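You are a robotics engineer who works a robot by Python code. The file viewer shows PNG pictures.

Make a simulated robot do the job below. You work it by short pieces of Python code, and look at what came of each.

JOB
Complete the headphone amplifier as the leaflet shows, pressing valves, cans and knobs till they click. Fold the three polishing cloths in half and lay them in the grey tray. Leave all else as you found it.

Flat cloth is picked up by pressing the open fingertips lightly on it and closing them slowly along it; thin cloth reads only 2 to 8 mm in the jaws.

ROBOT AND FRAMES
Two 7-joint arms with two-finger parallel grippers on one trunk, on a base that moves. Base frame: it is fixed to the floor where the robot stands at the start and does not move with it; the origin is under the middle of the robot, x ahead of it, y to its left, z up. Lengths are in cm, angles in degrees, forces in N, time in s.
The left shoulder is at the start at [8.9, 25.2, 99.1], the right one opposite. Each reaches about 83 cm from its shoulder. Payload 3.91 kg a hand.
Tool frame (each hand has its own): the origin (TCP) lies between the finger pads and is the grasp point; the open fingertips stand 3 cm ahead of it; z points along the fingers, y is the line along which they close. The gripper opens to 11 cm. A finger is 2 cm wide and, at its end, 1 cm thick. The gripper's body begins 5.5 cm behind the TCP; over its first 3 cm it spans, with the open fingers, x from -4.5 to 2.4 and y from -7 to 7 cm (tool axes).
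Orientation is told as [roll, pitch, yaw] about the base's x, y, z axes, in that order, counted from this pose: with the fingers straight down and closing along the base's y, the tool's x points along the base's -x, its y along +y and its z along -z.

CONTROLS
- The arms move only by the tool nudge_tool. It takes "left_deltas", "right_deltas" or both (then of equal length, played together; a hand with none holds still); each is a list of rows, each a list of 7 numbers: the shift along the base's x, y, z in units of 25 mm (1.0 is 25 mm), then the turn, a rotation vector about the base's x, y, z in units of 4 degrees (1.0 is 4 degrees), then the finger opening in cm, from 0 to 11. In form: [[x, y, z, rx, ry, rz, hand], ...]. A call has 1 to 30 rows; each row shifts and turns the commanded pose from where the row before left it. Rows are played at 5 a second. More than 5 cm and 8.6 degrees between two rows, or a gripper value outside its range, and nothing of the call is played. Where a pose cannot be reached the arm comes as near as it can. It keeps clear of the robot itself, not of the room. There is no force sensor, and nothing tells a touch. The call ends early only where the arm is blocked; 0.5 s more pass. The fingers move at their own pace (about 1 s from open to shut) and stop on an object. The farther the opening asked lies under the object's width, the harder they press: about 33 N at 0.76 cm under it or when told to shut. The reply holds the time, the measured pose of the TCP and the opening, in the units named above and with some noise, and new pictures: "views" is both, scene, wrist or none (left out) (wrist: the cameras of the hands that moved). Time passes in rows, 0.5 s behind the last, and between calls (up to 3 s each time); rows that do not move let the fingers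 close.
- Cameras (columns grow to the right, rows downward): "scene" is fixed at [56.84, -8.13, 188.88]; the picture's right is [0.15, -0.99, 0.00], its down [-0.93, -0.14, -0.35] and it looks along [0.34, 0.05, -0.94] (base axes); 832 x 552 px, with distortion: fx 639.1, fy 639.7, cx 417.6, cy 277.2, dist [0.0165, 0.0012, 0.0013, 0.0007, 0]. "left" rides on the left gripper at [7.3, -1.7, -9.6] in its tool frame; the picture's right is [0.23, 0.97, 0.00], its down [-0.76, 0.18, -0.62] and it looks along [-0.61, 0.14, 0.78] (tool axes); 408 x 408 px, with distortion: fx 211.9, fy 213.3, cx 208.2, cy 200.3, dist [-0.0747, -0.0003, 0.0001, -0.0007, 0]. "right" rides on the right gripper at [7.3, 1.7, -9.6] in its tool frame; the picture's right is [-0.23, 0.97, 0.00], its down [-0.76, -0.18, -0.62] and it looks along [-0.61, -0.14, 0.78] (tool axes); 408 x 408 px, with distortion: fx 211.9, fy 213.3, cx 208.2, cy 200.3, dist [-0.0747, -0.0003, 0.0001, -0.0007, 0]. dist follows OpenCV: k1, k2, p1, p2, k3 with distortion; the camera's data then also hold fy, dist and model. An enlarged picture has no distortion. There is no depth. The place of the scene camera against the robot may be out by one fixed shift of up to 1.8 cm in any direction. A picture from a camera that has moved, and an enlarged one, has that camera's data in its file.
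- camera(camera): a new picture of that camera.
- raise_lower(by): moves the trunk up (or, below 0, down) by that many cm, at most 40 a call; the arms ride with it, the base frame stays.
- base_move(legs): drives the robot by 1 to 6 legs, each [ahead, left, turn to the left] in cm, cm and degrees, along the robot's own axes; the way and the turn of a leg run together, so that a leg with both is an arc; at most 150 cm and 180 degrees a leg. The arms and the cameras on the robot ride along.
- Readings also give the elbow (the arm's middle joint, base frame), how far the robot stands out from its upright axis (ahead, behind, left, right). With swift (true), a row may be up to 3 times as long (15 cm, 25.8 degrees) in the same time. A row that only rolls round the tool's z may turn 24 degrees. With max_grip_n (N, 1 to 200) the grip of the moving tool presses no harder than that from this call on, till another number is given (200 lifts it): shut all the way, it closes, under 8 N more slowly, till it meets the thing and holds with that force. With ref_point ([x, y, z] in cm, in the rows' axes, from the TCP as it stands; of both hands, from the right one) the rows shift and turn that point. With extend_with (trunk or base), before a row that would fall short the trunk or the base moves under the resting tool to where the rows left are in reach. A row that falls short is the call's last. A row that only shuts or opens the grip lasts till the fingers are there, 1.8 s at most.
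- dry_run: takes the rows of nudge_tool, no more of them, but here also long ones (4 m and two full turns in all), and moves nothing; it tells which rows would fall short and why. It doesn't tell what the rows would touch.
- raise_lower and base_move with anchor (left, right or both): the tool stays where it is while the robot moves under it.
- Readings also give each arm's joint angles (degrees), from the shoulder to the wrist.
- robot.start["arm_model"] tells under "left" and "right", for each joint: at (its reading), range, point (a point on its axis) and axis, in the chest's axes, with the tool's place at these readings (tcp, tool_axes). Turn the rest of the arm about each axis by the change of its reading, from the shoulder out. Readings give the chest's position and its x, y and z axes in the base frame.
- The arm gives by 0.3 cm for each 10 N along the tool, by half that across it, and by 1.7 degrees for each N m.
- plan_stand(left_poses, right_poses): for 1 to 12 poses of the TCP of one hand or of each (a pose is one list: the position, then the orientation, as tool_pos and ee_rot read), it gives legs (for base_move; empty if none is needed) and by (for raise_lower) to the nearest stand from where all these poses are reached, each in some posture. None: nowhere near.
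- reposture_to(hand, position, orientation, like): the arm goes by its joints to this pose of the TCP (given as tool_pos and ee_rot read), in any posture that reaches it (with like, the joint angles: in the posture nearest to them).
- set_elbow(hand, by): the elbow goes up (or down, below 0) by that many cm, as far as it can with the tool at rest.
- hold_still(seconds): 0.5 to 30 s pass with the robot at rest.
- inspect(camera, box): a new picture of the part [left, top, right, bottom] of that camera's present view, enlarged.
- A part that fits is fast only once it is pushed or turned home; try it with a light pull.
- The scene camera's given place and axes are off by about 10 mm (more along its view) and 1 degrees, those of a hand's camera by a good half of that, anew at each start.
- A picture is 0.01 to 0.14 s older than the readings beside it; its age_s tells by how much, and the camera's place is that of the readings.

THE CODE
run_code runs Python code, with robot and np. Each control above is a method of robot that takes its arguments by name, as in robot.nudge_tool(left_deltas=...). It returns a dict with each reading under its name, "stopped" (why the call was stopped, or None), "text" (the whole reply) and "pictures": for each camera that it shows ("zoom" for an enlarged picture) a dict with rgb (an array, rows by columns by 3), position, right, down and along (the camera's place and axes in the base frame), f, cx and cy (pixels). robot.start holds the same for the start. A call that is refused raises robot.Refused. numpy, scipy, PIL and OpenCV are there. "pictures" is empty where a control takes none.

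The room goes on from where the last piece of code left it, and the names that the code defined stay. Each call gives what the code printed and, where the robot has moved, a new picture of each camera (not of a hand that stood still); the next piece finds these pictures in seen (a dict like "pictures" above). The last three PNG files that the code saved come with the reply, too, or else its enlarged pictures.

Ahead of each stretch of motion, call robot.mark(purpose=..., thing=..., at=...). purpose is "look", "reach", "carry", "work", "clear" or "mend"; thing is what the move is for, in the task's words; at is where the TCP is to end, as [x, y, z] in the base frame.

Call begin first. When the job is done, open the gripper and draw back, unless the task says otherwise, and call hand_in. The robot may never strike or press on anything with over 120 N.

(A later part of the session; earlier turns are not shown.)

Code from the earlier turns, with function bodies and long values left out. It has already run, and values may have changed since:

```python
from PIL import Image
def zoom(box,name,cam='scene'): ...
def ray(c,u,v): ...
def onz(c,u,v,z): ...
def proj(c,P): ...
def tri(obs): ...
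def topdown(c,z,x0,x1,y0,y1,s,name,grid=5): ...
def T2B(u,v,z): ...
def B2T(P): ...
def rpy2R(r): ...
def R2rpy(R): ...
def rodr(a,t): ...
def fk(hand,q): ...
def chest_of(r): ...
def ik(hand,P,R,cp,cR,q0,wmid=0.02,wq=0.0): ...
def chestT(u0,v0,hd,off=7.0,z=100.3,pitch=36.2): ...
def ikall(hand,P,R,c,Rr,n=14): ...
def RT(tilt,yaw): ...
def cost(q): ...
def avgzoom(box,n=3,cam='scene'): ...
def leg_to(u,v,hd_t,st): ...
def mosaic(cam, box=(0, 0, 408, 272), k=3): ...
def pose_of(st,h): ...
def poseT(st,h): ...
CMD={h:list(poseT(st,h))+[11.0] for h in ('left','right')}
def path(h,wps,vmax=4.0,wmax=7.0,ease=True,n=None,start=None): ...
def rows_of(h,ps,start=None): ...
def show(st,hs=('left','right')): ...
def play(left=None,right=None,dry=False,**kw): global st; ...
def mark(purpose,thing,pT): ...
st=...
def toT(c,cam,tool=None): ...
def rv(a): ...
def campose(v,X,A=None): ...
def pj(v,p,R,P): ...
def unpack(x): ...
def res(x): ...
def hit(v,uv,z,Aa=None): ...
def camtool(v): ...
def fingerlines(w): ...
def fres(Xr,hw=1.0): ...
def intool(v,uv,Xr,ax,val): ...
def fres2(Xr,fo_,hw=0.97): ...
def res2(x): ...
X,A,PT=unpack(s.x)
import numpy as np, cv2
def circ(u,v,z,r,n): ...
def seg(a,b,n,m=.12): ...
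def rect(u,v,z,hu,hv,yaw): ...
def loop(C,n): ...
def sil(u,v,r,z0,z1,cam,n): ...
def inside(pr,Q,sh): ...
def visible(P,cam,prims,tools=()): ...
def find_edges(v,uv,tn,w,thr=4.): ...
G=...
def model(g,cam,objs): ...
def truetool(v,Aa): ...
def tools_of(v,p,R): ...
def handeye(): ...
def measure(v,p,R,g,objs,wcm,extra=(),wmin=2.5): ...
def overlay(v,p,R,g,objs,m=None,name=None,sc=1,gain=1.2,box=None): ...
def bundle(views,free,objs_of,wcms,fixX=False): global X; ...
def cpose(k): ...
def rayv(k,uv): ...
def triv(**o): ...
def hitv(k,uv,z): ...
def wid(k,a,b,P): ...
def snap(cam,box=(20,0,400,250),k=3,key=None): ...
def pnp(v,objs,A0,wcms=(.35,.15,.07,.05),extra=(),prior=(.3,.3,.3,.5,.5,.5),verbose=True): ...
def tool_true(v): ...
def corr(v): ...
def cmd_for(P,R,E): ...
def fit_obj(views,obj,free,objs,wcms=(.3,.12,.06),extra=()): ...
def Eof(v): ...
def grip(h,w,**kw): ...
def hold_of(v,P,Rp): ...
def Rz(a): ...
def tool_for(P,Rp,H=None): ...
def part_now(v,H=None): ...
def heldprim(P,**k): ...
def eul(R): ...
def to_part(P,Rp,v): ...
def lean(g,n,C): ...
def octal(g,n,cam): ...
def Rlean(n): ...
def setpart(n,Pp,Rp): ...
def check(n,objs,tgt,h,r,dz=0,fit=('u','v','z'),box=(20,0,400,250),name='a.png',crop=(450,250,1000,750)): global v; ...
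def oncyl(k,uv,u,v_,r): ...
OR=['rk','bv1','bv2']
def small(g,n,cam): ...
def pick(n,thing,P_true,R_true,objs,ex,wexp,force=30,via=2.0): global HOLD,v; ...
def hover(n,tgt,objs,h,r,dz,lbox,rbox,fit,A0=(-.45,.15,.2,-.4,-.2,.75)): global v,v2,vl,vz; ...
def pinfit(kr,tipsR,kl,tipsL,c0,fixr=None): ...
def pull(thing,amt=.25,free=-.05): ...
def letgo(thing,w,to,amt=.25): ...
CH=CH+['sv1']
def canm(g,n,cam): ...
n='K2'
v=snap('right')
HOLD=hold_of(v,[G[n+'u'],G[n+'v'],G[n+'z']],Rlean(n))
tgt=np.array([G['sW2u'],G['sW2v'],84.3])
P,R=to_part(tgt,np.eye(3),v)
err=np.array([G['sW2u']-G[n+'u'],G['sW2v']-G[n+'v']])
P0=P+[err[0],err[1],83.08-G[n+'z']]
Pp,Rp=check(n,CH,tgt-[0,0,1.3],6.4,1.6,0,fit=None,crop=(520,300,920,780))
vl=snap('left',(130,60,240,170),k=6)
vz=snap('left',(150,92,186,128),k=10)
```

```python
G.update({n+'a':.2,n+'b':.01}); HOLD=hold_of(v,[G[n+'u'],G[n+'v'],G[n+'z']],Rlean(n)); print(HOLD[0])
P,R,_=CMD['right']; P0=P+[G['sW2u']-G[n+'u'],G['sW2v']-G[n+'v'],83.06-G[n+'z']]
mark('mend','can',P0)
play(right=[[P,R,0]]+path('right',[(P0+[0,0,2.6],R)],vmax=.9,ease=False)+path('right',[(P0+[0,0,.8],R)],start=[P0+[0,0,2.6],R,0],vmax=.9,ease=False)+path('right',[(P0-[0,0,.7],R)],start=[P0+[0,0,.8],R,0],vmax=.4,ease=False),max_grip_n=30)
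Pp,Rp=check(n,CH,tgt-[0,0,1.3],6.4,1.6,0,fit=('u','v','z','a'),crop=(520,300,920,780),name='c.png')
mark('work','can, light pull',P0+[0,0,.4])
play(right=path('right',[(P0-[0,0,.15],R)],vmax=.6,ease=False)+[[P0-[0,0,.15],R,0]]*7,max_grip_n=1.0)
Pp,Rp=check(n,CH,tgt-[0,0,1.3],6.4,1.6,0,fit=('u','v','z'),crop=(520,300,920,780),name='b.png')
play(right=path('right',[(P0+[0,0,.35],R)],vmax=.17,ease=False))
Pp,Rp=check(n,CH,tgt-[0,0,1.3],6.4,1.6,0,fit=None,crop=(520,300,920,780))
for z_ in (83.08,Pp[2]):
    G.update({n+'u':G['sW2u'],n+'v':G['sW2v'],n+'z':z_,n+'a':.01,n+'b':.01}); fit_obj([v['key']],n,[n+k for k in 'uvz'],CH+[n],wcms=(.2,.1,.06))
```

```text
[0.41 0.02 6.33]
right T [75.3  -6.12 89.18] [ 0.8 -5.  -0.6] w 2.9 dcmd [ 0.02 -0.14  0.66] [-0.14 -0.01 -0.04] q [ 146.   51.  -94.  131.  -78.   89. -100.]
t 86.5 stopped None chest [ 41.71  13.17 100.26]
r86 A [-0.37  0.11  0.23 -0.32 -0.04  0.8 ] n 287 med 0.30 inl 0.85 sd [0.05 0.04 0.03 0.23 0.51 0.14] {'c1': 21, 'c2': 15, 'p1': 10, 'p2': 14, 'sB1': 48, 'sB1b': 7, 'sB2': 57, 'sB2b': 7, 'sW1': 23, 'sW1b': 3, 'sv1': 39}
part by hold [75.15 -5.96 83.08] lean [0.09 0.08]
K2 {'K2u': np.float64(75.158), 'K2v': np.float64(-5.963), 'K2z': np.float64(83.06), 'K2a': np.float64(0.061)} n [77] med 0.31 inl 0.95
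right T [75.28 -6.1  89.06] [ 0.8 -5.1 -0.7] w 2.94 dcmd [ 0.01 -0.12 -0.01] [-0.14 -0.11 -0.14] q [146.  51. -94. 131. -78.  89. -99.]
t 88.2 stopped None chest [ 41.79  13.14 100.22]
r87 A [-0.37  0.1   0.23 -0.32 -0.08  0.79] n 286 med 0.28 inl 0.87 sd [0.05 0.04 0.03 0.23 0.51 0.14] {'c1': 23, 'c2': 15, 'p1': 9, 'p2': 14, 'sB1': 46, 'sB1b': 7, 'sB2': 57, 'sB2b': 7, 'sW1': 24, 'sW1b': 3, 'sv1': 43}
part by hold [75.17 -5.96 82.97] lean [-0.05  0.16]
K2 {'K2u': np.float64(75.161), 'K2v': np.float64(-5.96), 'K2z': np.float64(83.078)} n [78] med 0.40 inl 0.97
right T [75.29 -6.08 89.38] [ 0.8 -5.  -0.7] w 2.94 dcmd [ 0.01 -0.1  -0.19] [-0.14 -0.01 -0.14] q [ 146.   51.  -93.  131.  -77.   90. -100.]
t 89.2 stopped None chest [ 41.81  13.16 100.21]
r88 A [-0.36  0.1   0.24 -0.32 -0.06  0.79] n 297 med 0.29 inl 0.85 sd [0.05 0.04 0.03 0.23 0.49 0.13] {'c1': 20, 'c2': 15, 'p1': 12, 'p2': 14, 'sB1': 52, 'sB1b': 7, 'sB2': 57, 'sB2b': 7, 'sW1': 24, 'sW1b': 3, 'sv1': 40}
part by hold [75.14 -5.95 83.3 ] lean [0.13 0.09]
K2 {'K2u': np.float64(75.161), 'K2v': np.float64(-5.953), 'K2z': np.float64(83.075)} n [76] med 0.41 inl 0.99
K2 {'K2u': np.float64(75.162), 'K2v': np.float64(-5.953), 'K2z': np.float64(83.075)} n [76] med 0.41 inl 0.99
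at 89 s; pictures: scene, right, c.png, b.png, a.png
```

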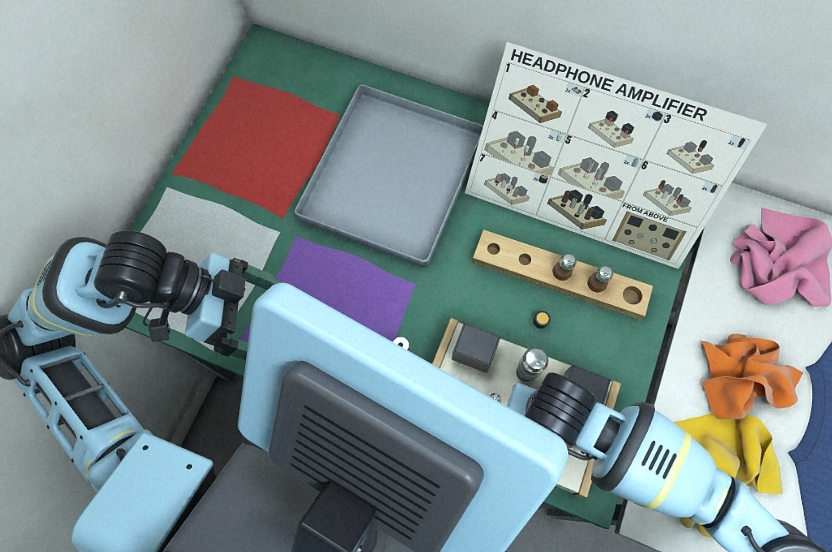

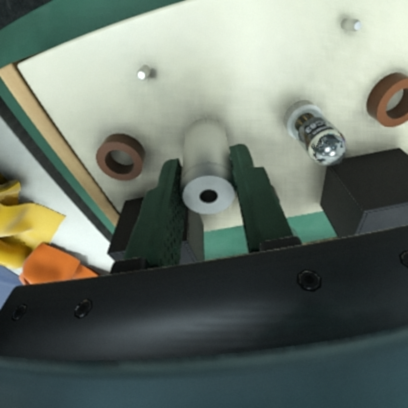

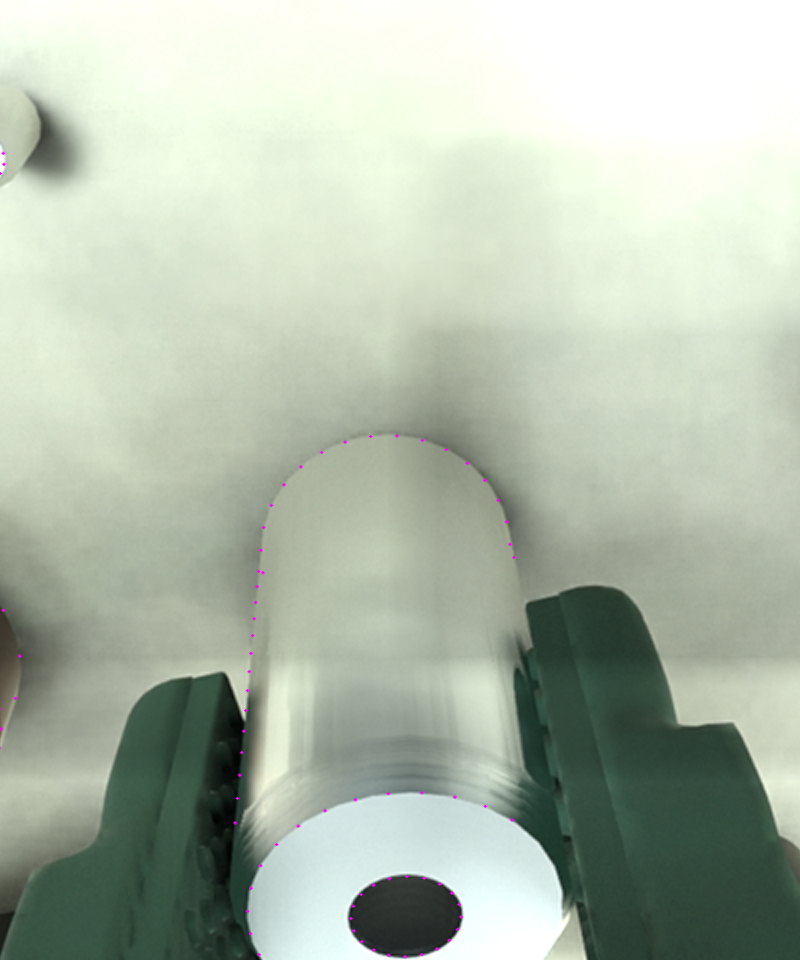

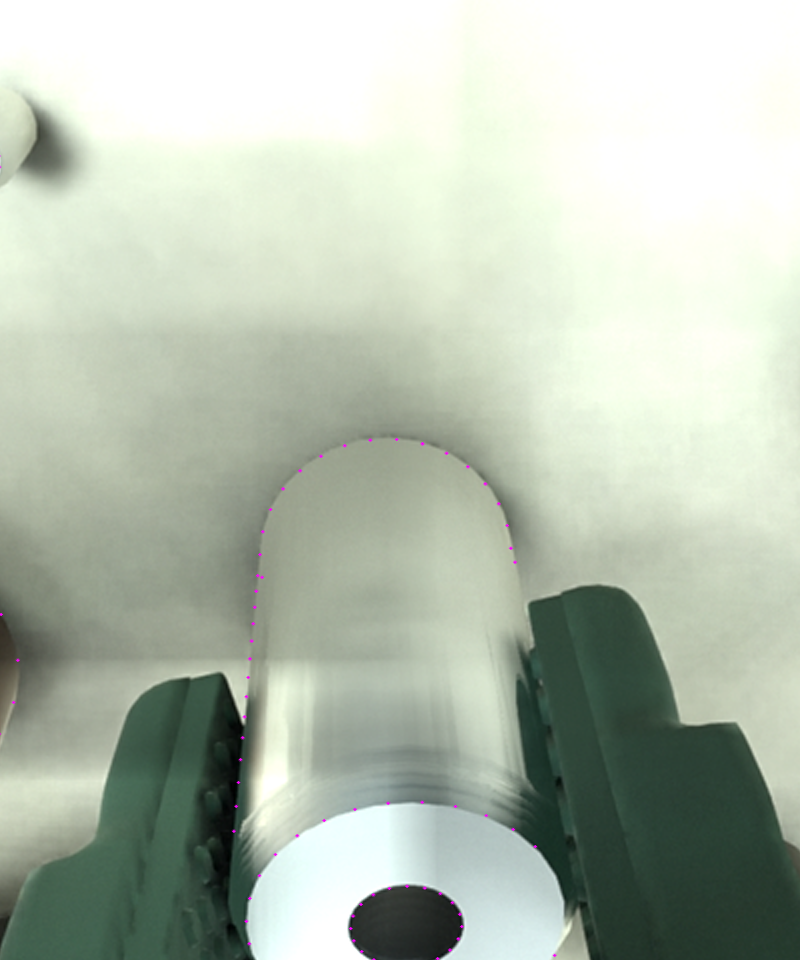

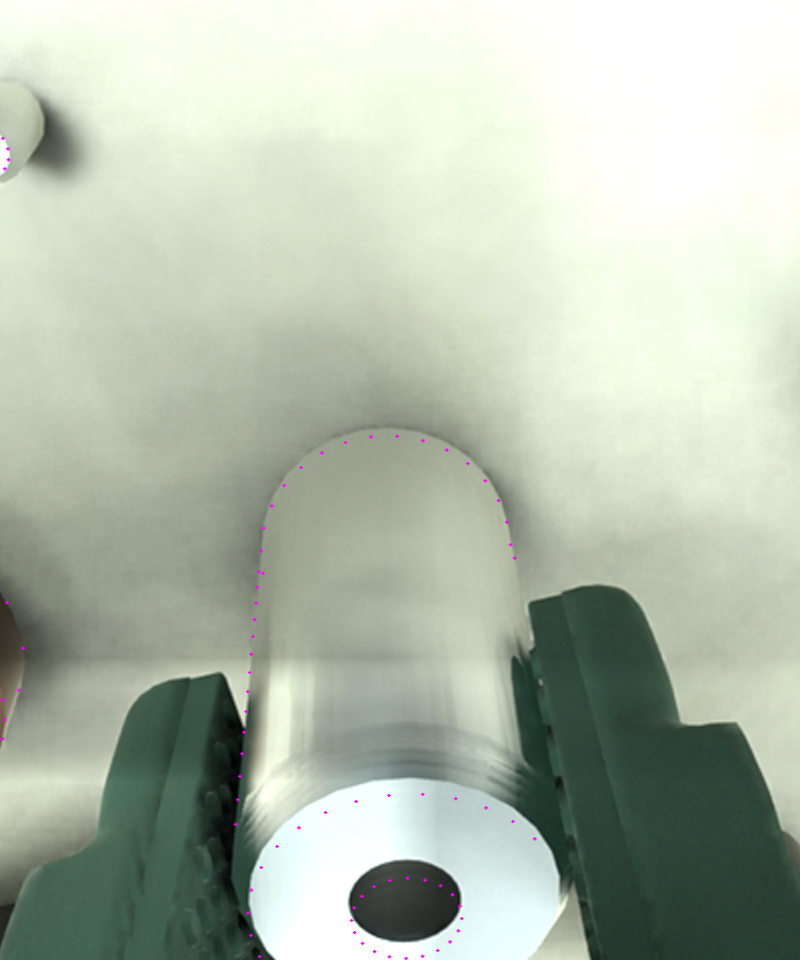

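```python
G.update({n+'u':G['sW2u'],n+'v':G['sW2v'],n+'z':83.07,n+'a':.01,n+'b':.01}); CH=[o for o in CH if o not in('sv2','sW2')]+['K2']
p0,R0c,_=CMD['right']; mark('clear','can',p0+[0,0,5]); play(right=[[p0-[0,0,.15],R0c,4.4]],max_grip_n=30)
n='K1'; Ec=(np.array([-.5,-.3,.2]),rv([-.3,-.2,.7]))
P,R=cmd_for([G[n+'u']-.12,G[n+'v'],88.5],RT(5,0),Ec)
mark('reach','second can',[G[n+'u'],G[n+'v'],84.3])
play(right=path('right',[(p0+[0,0,3.6],None),(p0+[0,2,5],None),(np.array([76,6,94.3]),R,4.8),(P+[-.6,-2.5,4],R),(P,R,4.8)]))
v=snap('right'); pnp(v,['sB1','knob1',n,'c1'],[-.5,-.25,.25,-.3,-.2,.8]); print(tool_true(v)[0],R2rpy(tool_true(v)[1]))
overlay(v,*cpose(v['key']),G,['sB1','knob1',n,'c1'],name='a.png')
vl=snap('left',(130,60,240,170),k=6); pnp(vl,CH,A['l12'],prior=(.05,.05,.05,.1,.1,.1)); fit_obj([vl['key']],'K2',['K2u','K2z'],CH,wcms=(.1,.06)); overlay(vl,*cpose(vl['key']),G,CH,name='b.png')
```

```text
right T [75.3  -6.06 89.33] [ 0.8 -5.  -0.7] w 4.42 dcmd [ 0.03 -0.08 -0.09] [-0.14 -0.01 -0.14] q [ 146.   51.  -93.  131.  -77.   89. -100.]
t 89.9 stopped None chest [ 41.8   13.15 100.22]
right T [78.89 18.74 88.22] [ 0.2 -5.  -0.7] w 4.72 dcmd [ 0.02 -0.   -0.08] [-0.1  -0.2   0.02] q [145.   5. -95.  99. -77.  84. -87.]
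t 92.1 stopped None chest [ 41.8   13.16 100.22]
r89 A [-0.46 -0.25  0.22 -0.4  -0.27  0.71] n 204 med 0.20 inl 0.97 sd [0.09 0.04 0.08 0.39 0.62 0.27] {'K1': 91, 'c1': 24, 'knob1': 24, 'knob1s': 4, 'sB1': 47, 'sB1b': 8}
[78.47 18.44 88.44] [-0.37 -5.66 -0.02]
l90 A [ 0.43 -0.1   0.03  0.18 -0.15  0.02] n 438 med 0.33 inl 0.77 sd [0.2  0.19 0.22 0.22 0.34 0.21] {'K2': 27, 'big': 27, 'c1': 30, 'c2': 41, 'p1': 12, 'p2': 11, 'sB1': 58, 'sB1b': 7, 'sB2': 28, 'sB2b': 4, 'sBig': 10, 'sBigb': 3, 'sW1': 33, 'sW1b': 5, 'sv1': 42}
K2 {'K2u': np.float64(75.141), 'K2z': np.float64(83.104)} n [36] med 0.45 inl 0.78
at 92 s; pictures: scene, right, a.png, b.png
```

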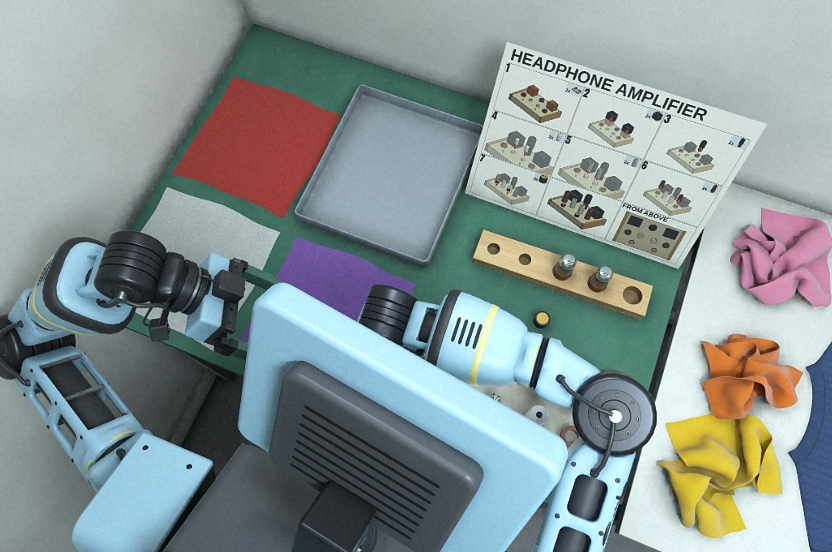

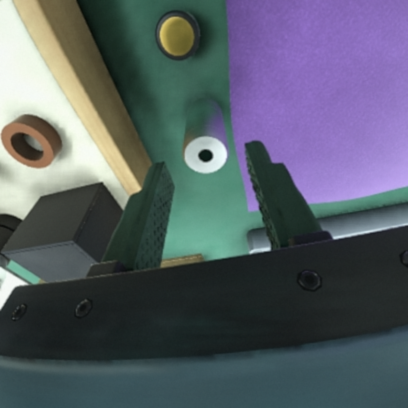

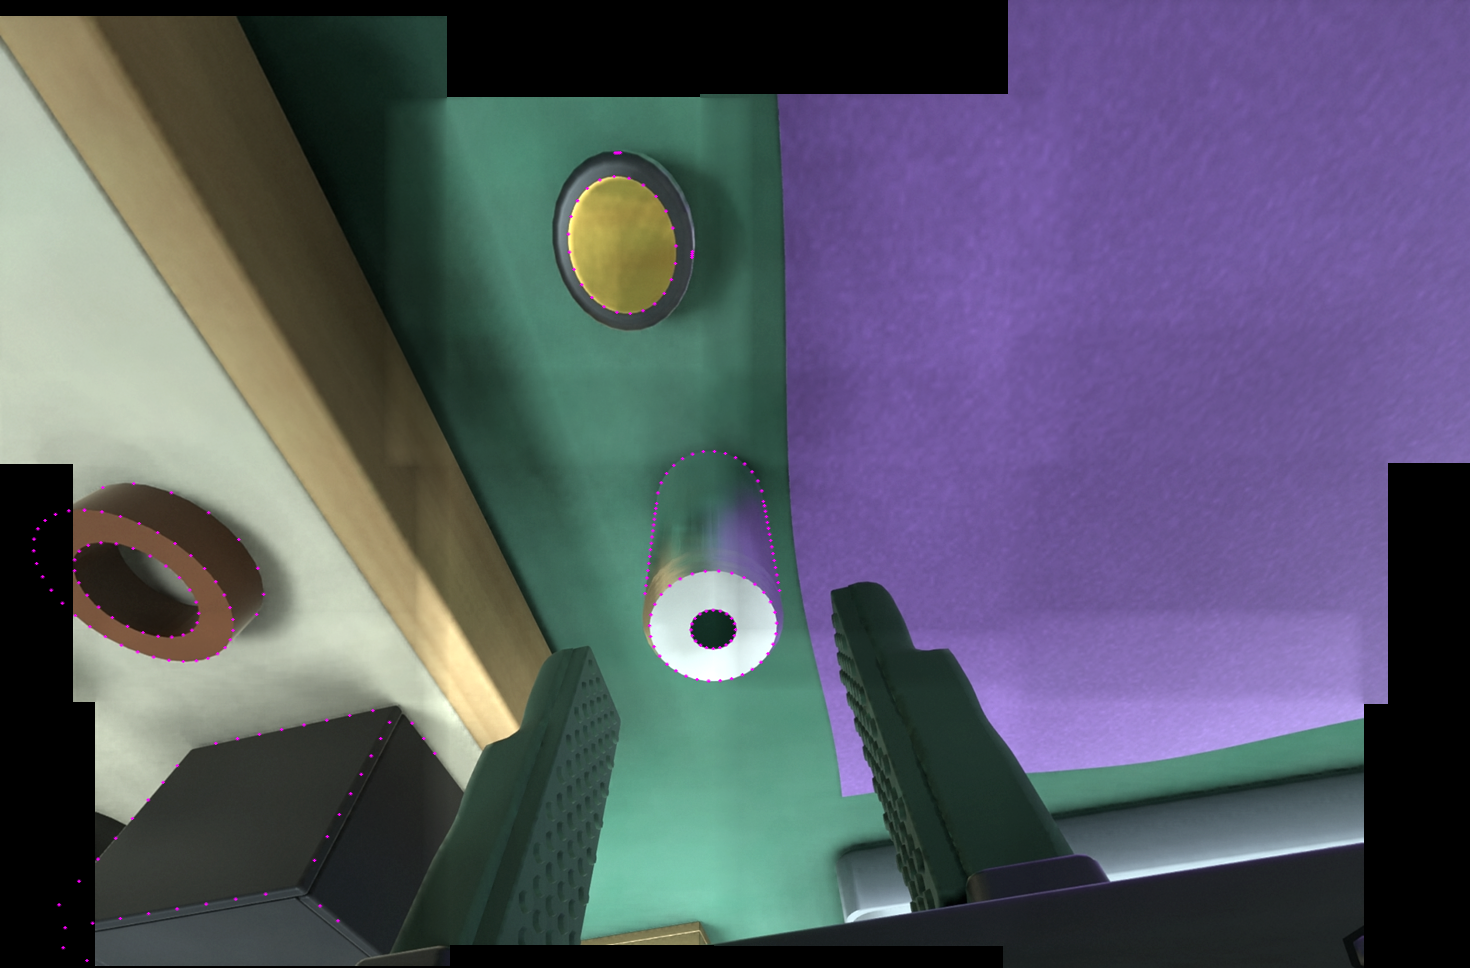

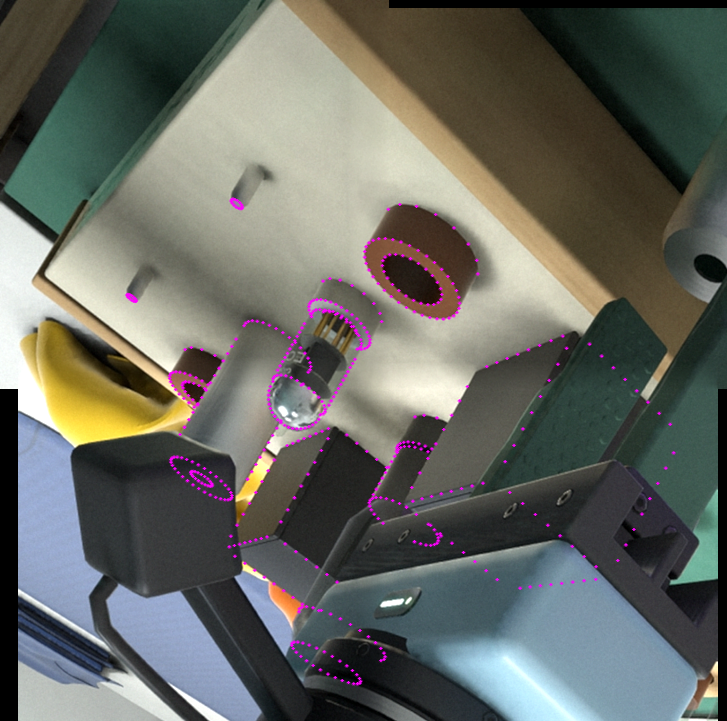

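```python
ok=pick(n,'second can',[G[n+'u']-.12,G[n+'v']-.02,84.3],RT(5,0),['sB1','knob1'],heldprim([G[n+'u'],G[n+'v'],78.3],h=6.5,r=1.6)+model(G,np.zeros(3),['c1'])[3][:1],2.93)
print(ok,G[n+'u'],G[n+'v']); fit_obj([v['key']],n,[n+'u',n+'v'],[n],wcms=(.12,.06))
if ok:
    HOLD=hold_of(v,[G[n+'u'],G[n+'v'],G[n+'z']],Rlean(n)); print(HOLD[0])
    Ech=(np.array([-.38,-.12,.07]),rv([-.4,-.3,.7]))
    tgt=np.array([G['sW1u'],G['sW1v'],89.2]); P,R=cmd_for(*tool_for(tgt,np.eye(3)),Ech); p0=CMD['right'][0]
    mark('carry','second can',P-[0,0,6.1])
    play(right=path('right',[(p0+[0,0,3],None),(p0+[-1,-1.5,8],None),(np.array([76,10,95.5]),R),(P+[0,2,.8],R),(P,R)],vmax=3.8))
    hover(n,tgt,CH,6.4,1.6,0,[0,0,0],(160,70,255,225),[n+k for k in 'uvzab']); print(tgt)
```

```text
right T [78.79 18.63 84.11] [ 0.8 -4.2 -0.8] w 2.94 dcmd [ 0.03 -0.08 -0.05] [ 0.13 -0.07 -0.09] q [141.   6. -98. 100. -81.  81. -86.]
t 93.9 stopped None chest [ 41.8   13.15 100.22]
r91 A [-0.49 -0.21  0.29 -0.41 -0.42  0.74] n 41 med 0.16 inl 0.90 sd [0.14 0.09 0.19 1.07 1.98 0.74] {'knob1': 24, 'knob1s': 4, 'sB1': 5, 'sB1b': 4}
tool [78.34 18.37 84.4 ]
True 78.48341166426259 18.438983489899417
K1 {'K1u': np.float64(78.469), 'K1v': np.float64(18.434)} n [77] med 0.32 inl 0.97
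[0.4  0.04 6.07]
right T [75.5   0.98 95.09] [ 0.7 -4.4 -0.6] w 2.94 dcmd [ 0.03 -0.03 -0.12] [0.02 0.28 0.25] q [152.  37. -89. 122. -69.  92. -94.]
t 96.0 stopped None chest [ 41.8   13.16 100.32]
r92 A [-0.38 -0.06  0.12 -0.38 -0.32  0.76] n 407 med 0.23 inl 0.91 sd [0.07 0.05 0.04 0.23 0.37 0.14] {'K2': 79, 'big': 9, 'c1': 31, 'c2': 39, 'p1': 14, 'p2': 14, 'sB1': 58, 'sB1b': 6, 'sB2': 60, 'sB2b': 8, 'sW1': 20, 'sW1b': 6, 'sv1': 28}
by hold [75.29  0.94 89.15] [-0.08  0.14]
l93 A [ 0.4  -0.1   0.06  0.17 -0.21  0.02] n 474 med 0.39 inl 0.82 sd [0.19 0.15 0.19 0.21 0.3  0.24] {'K2': 43, 'big': 53, 'c1': 54, 'c2': 27, 'p1': 12, 'p2': 10, 'sB1': 58, 'sB1b': 7, 'sB2': 29, 'sB2b': 4, 'sBig': 10, 'sBigb': 3, 'sW1': 30, 'sW1b': 7, 'sv1': 44}
K1 {'K1u': np.float64(75.315), 'K1v': np.float64(0.935), 'K1z': np.float64(89.139), 'K1a': np.float64(-0.223), 'K1b': np.float64(0.142)} n [77, 71, 55, 53] med 0.35 inl 0.77
[75.21  0.96 89.2 ]
at 96 s; pictures: scene, right, a.png, b.png
```

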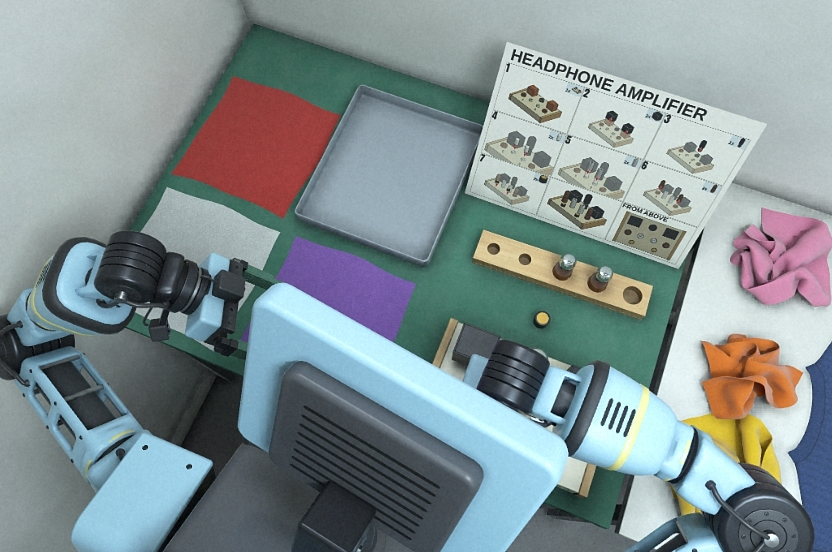

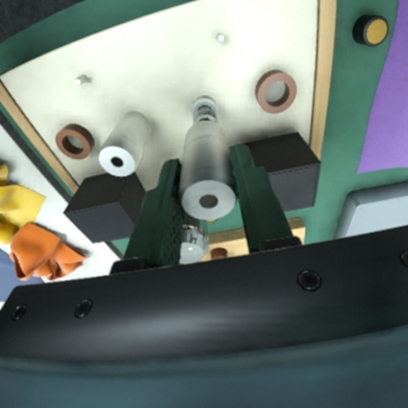

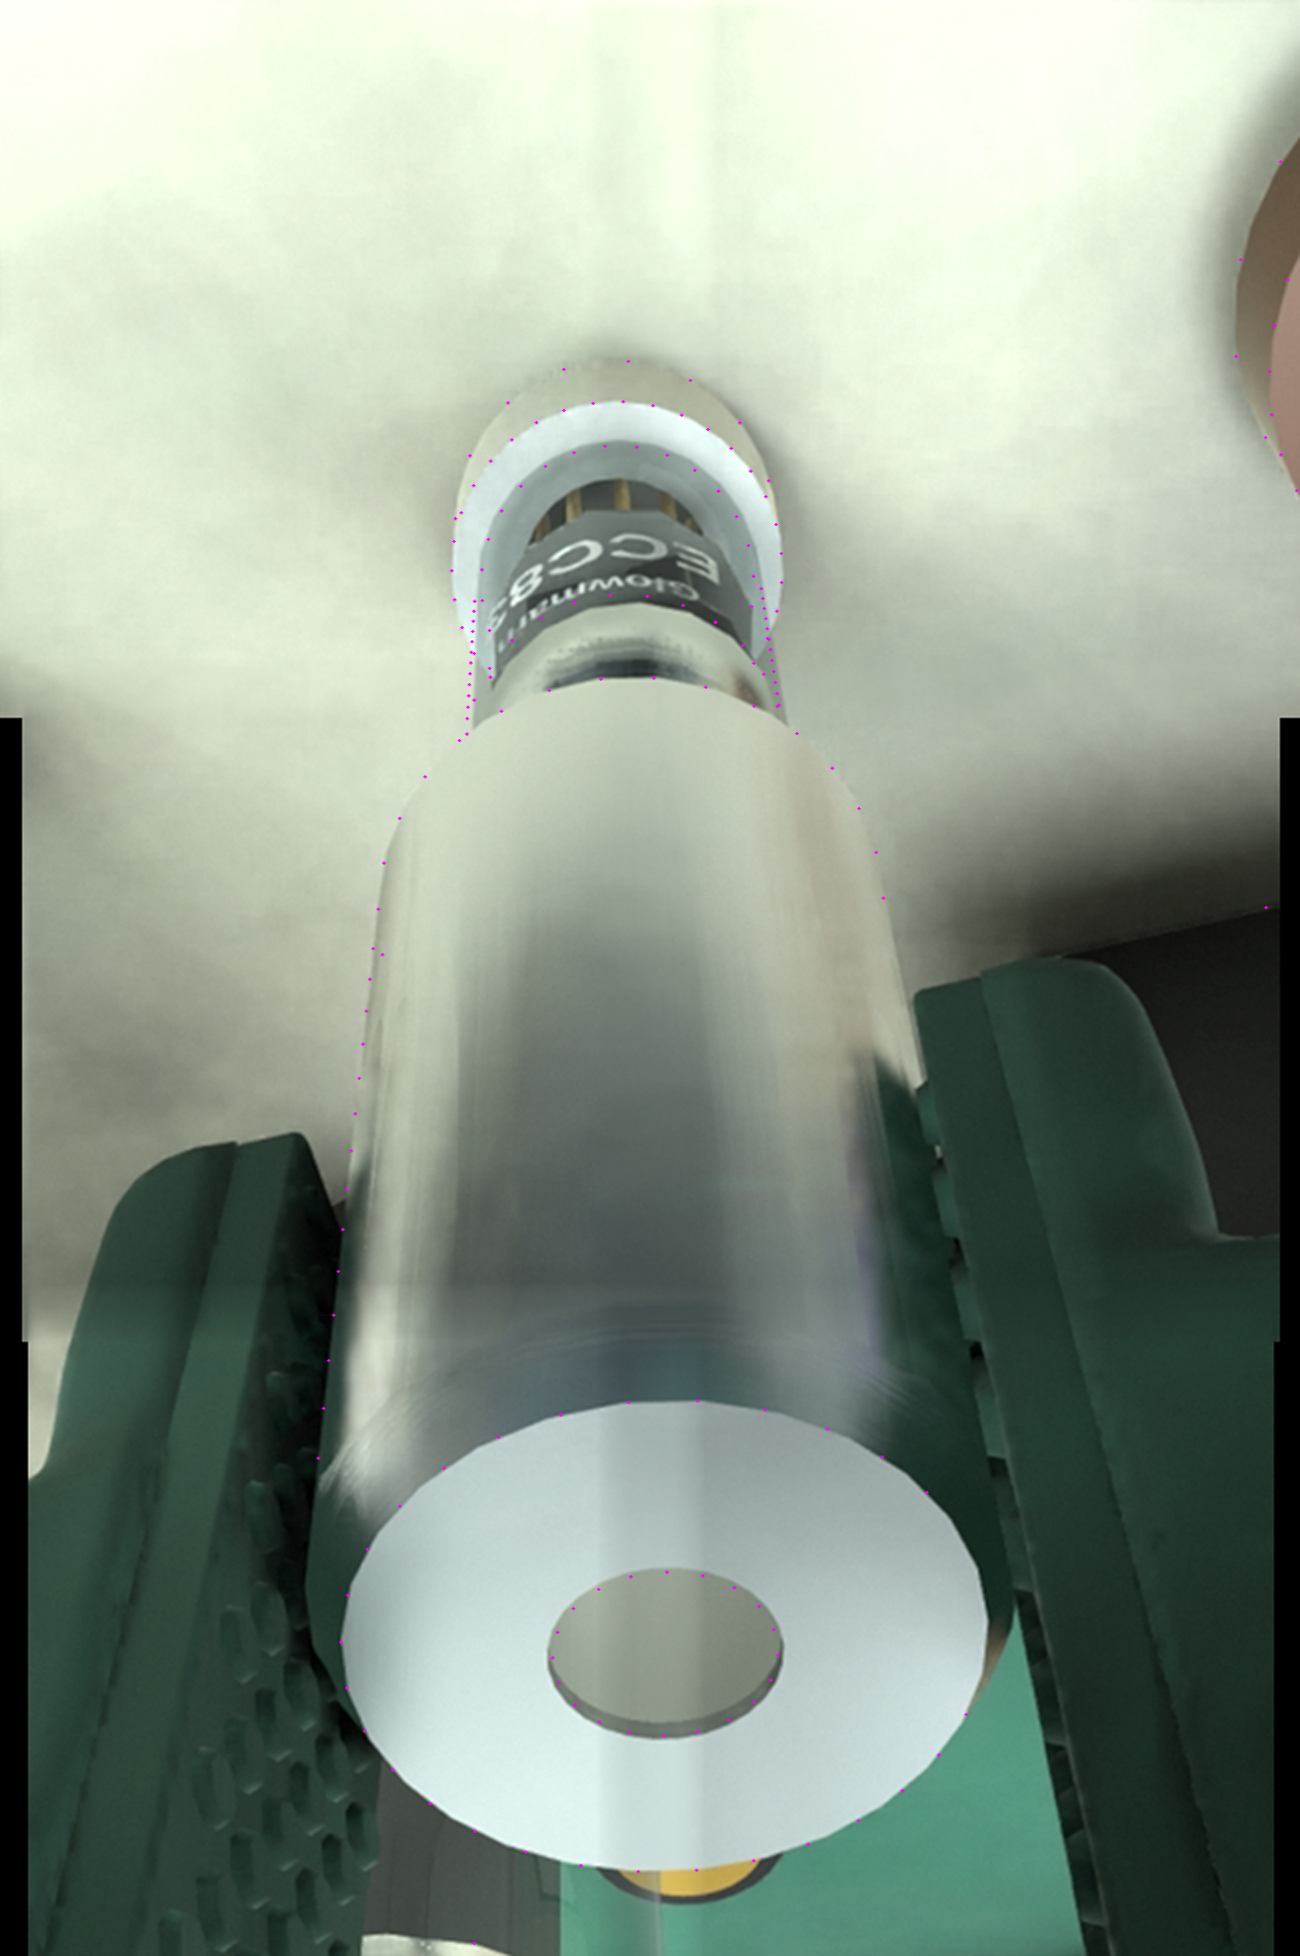

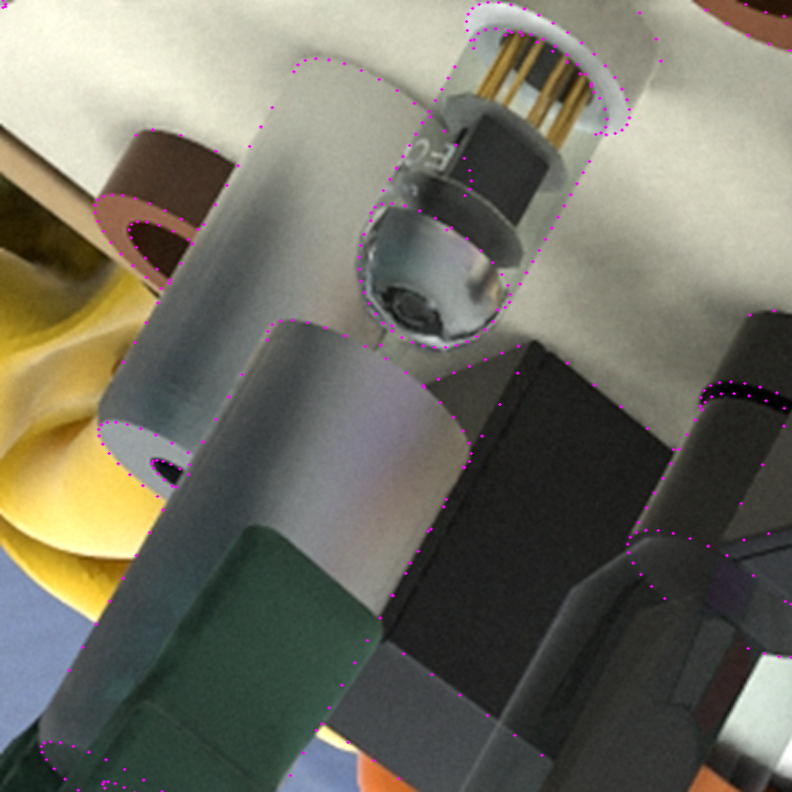

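```python
def softpull(n,thing,P0,R,objs,tgt,h,r,crop,zseat,lift=.15):
    mark('work',thing+', light pull',P0)
    play(right=path('right',[(P0-[0,0,.15],R)],vmax=.6,ease=False)+[[P0-[0,0,.15],R,0]]*3+[[P0+[0,0,lift-.15],R,0]],max_grip_n=1.0)
    Pp,Rp=check(n,objs,tgt,h,r,0,fit=None,crop=crop)
    G.update({n+'u':tgt[0],n+'v':tgt[1],n+'z':zseat+.05,n+'a':.01,n+'b':.01}); fit_obj([v['key']],n,[n+k for k in 'uvz'],objs+[n],wcms=(.2,.1,.06))
    return G[n+'z']<zseat+.06
HOLD=hold_of(v,[G[n+'u'],G[n+'v'],G[n+'z']],Rlean(n)); print(HOLD[0])
tgt=np.array([G['sW1u'],G['sW1v'],84.3]); P,R=to_part(tgt,np.eye(3),v)
mark('work','second can',P-[0,0,1.3])
play(right=path('right',[(P+[0,0,3.9],R),(P,R)],vmax=1.3))
Pp,Rp=check(n,CH,tgt,6.4,1.6,0,fit=('u','v','z'),crop=(520,300,920,780),name='c.png')
err=np.array([G['sW1u']+.01-G[n+'u'],G['sW1v']-G[n+'v']]); print(err)
P0=P+[err[0],err[1],83.06-G[n+'z']]
if np.linalg.norm(err)<.15 and abs(G[n+'z']-84.35)<.15:
    play(right=path('right',[(P0+[0,0,.8],R),(P0-[0,0,.7],R)],vmax=.42,ease=False))
    Pp,Rp=check(n,CH,tgt-[0,0,1.3],6.4,1.6,0,fit=('u','v','z'),crop=(520,300,920,780),name='b.png')
    held=G[n+'z']<83.13 and softpull(n,'second can',P0,R,CH,tgt-[0,0,1.3],6.4,1.6,(520,300,920,780),83.07); print(held)
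```

```text
[0.38 0.04 6.08]
right T [75.4   0.92 90.32] [ 0.6 -4.4 -0.7] w 2.94 dcmd [ 0.01 -0.1  -0.05] [-0.22  0.06  0.14] q [147.  38. -92. 126. -75.  88. -91.]
t 97.4 stopped None chest [ 41.79  13.16 100.32]
r96 A [-0.38 -0.04  0.22 -0.31 -0.24  0.82] n 306 med 0.25 inl 0.97 sd [0.04 0.04 0.03 0.2  0.38 0.13] {'K2': 83, 'big': 11, 'c1': 21, 'c2': 22, 'p1': 14, 'p2': 14, 'sB1': 58, 'sB1b': 7, 'sB2': 60, 'sB2b': 7, 'sW1b': 1}
part by hold [75.2   0.9  84.47] lean [-0.18  0.17]
K1 {'K1u': np.float64(75.194), 'K1v': np.float64(0.901), 'K1z': np.float64(84.463)} n [71] med 0.30 inl 0.94
[0.03 0.06]
right T [75.43  0.98 88.92] [ 0.6 -4.5 -0.7] w 2.94 dcmd [ 0.01 -0.1   0.65] [-0.22 -0.04  0.14] q [145.  38. -93. 127. -78.  87. -91.]
t 98.8 stopped None chest [ 41.7   13.15 100.33]
r97 A [-0.4  -0.02  0.25 -0.26 -0.17  0.82] n 299 med 0.30 inl 0.96 sd [0.03 0.03 0.03 0.2  0.41 0.13] {'K2': 86, 'big': 14, 'c1': 18, 'c2': 12, 'p1': 12, 'p2': 11, 'sB1': 58, 'sB1b': 7, 'sB2': 59, 'sB2b': 8, 'sBig': 3}
part by hold [75.23  0.95 83.09] lean [-0.23  0.1 ]
K1 {'K1u': np.float64(75.218), 'K1v': np.float64(0.953), 'K1z': np.float64(83.099)} n [72] med 0.37 inl 0.97
right T [75.45  0.94 88.81] [ 0.9 -4.4 -0.6] w 3.0 dcmd [ 0.03 -0.13 -0.16] [0.08 0.06 0.26] q [145.  38. -93. 127. -78.  87. -91.]
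t 100.0 stopped None chest [ 41.8   13.14 100.31]
r98 A [-0.4  -0.01  0.26 -0.31 -0.26  0.83] n 299 med 0.27 inl 0.95 sd [0.03 0.03 0.03 0.2  0.42 0.13] {'K2': 86, 'big': 15, 'c1': 16, 'c2': 10, 'p1': 13, 'p2': 10, 'sB1': 57, 'sB1b': 6, 'sB2': 59, 'sB2b': 8, 'sBig': 3}
part by hold [75.22  0.97 82.97] lean [-0.19 -0.17]
K1 {'K1u': np.float64(75.209), 'K1v': np.float64(0.95), 'K1z': np.float64(83.096)} n [71] med 0.25 inl 0.97
True
at 100 s; pictures: scene, right, c.png, b.png, a.png
```

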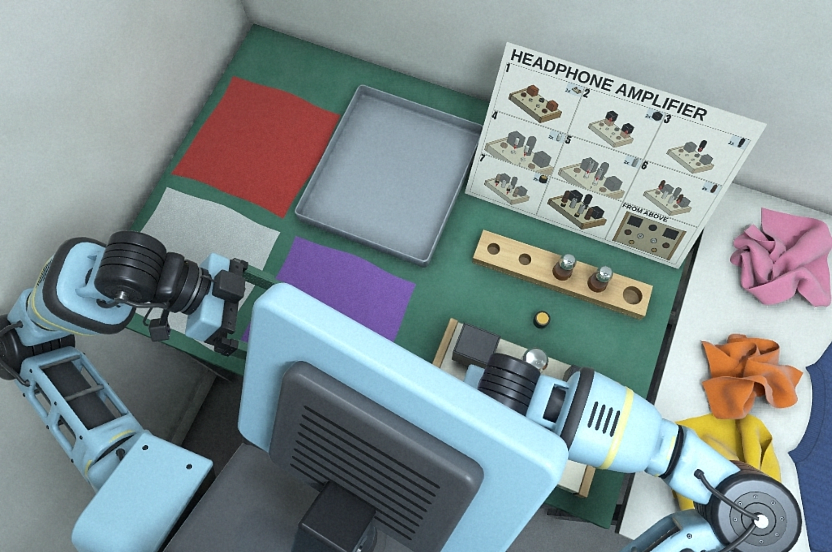

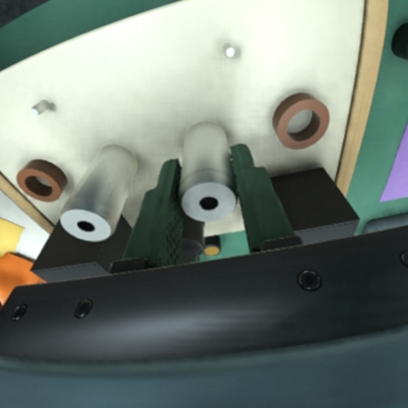

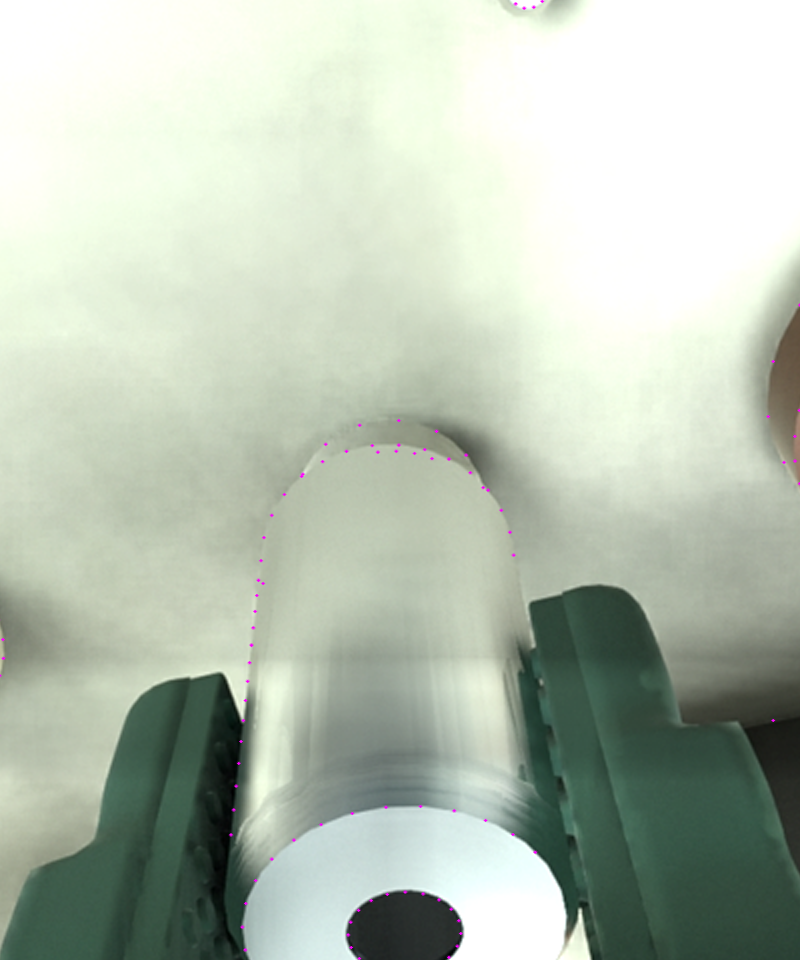

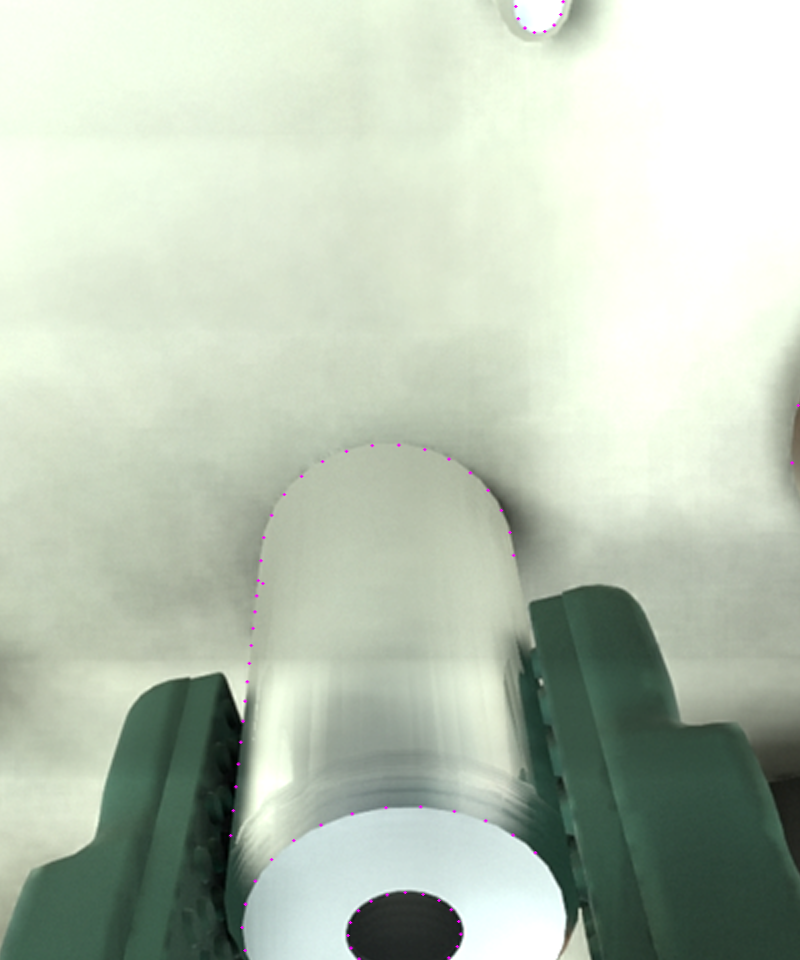

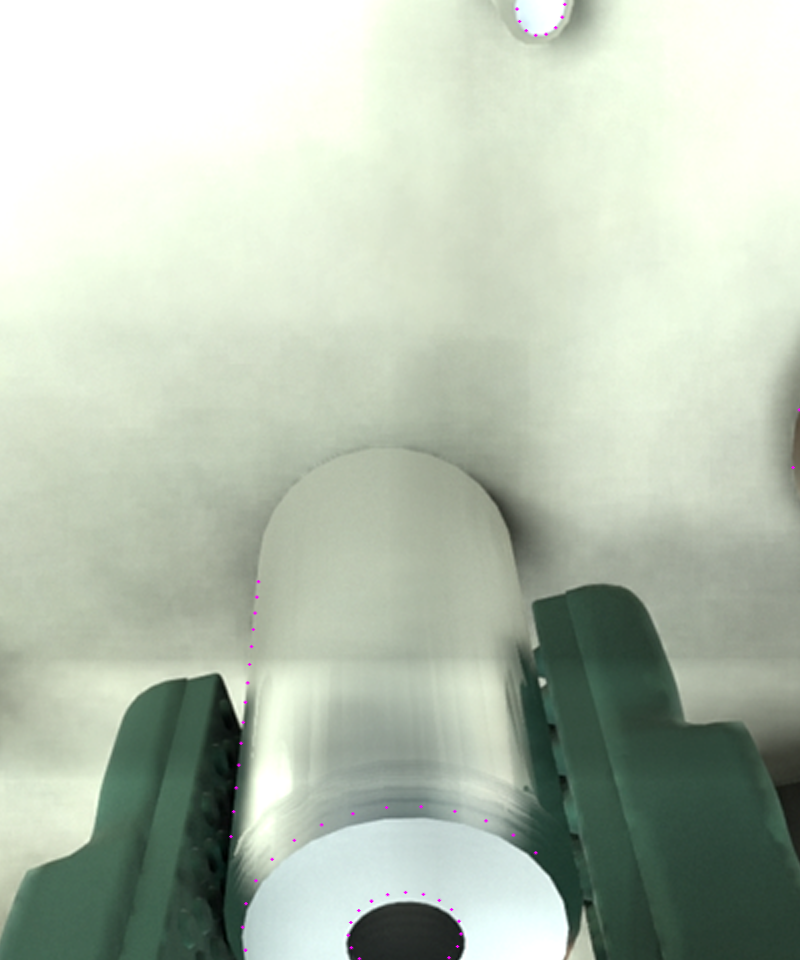

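```python
G.update({n+'u':G['sW1u'],n+'v':G['sW1v'],n+'z':83.08,n+'a':.01,n+'b':.01}); CH=[o for o in CH if o not in('sv1','sW1')]+['K1']; G.update(K2u=75.158,K2z=83.08)
p0,R0c,_=CMD['right']; mark('clear','second can',p0+[0,0,5]); play(right=[[p0-[0,0,.1],R0c,4.4]],max_grip_n=30)
n='bv2'; Erk=(np.array([-.73,.4,.27]),rv([-.2,.1,.7]))
P,R=cmd_for([G[n+'u']-.23,G[n+'v'],90.6],RT(8,0),Erk)
mark('reach','brown valve',[G[n+'u'],G[n+'v'],85.95])
play(right=path('right',[(p0+[0,0,4.5],None),(np.array([76.3,.6,96.5]),None),(np.array([79,-.5,98.3]),R),(np.array([87,-3.5,98.3]),R),(P+[-3.5,1.3,4],R,4.6),(P+[-.4,0,1.3],R),(P,R,4.6)]))
v=snap('right'); pnp(v,OR,[-.74,.5,.28,-.05,.1,.78]); print(tool_true(v)[0],R2rpy(tool_true(v)[1]))
overlay(v,*cpose(v['key']),G,OR,name='a.png')
```

```text
right T [75.49  0.96 88.84] [ 0.9 -4.4 -0.9] w 4.42 dcmd [ 0.07 -0.11 -0.03] [ 0.08  0.06 -0.04] q [145.  38. -93. 127. -78.  87. -90.]
t 100.7 stopped None chest [ 41.79  13.14 100.32]
right T [102.93  -9.88  90.23] [ 0.4 -8.1 -0.9] w 4.62 dcmd [ 0.06 -0.09 -0.1 ] [ 0.2  -0.   -0.14] q [ 139.   28.  -95.   63.  -85.   89. -144.]
t 103.5 stopped None chest [ 41.79  13.15 100.31]
r99 A [-0.73  0.5   0.27 -0.04  0.22  0.76] n 190 med 0.23 inl 0.94 sd [0.06 0.05 0.06 0.35 0.41 0.23] {'bv1': 67, 'bv2': 65, 'rk': 47}
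[102.23  -9.38  90.5 ] [ 0.25 -8.23 -0.2 ]
at 104 s; pictures: scene, right, a.png
```

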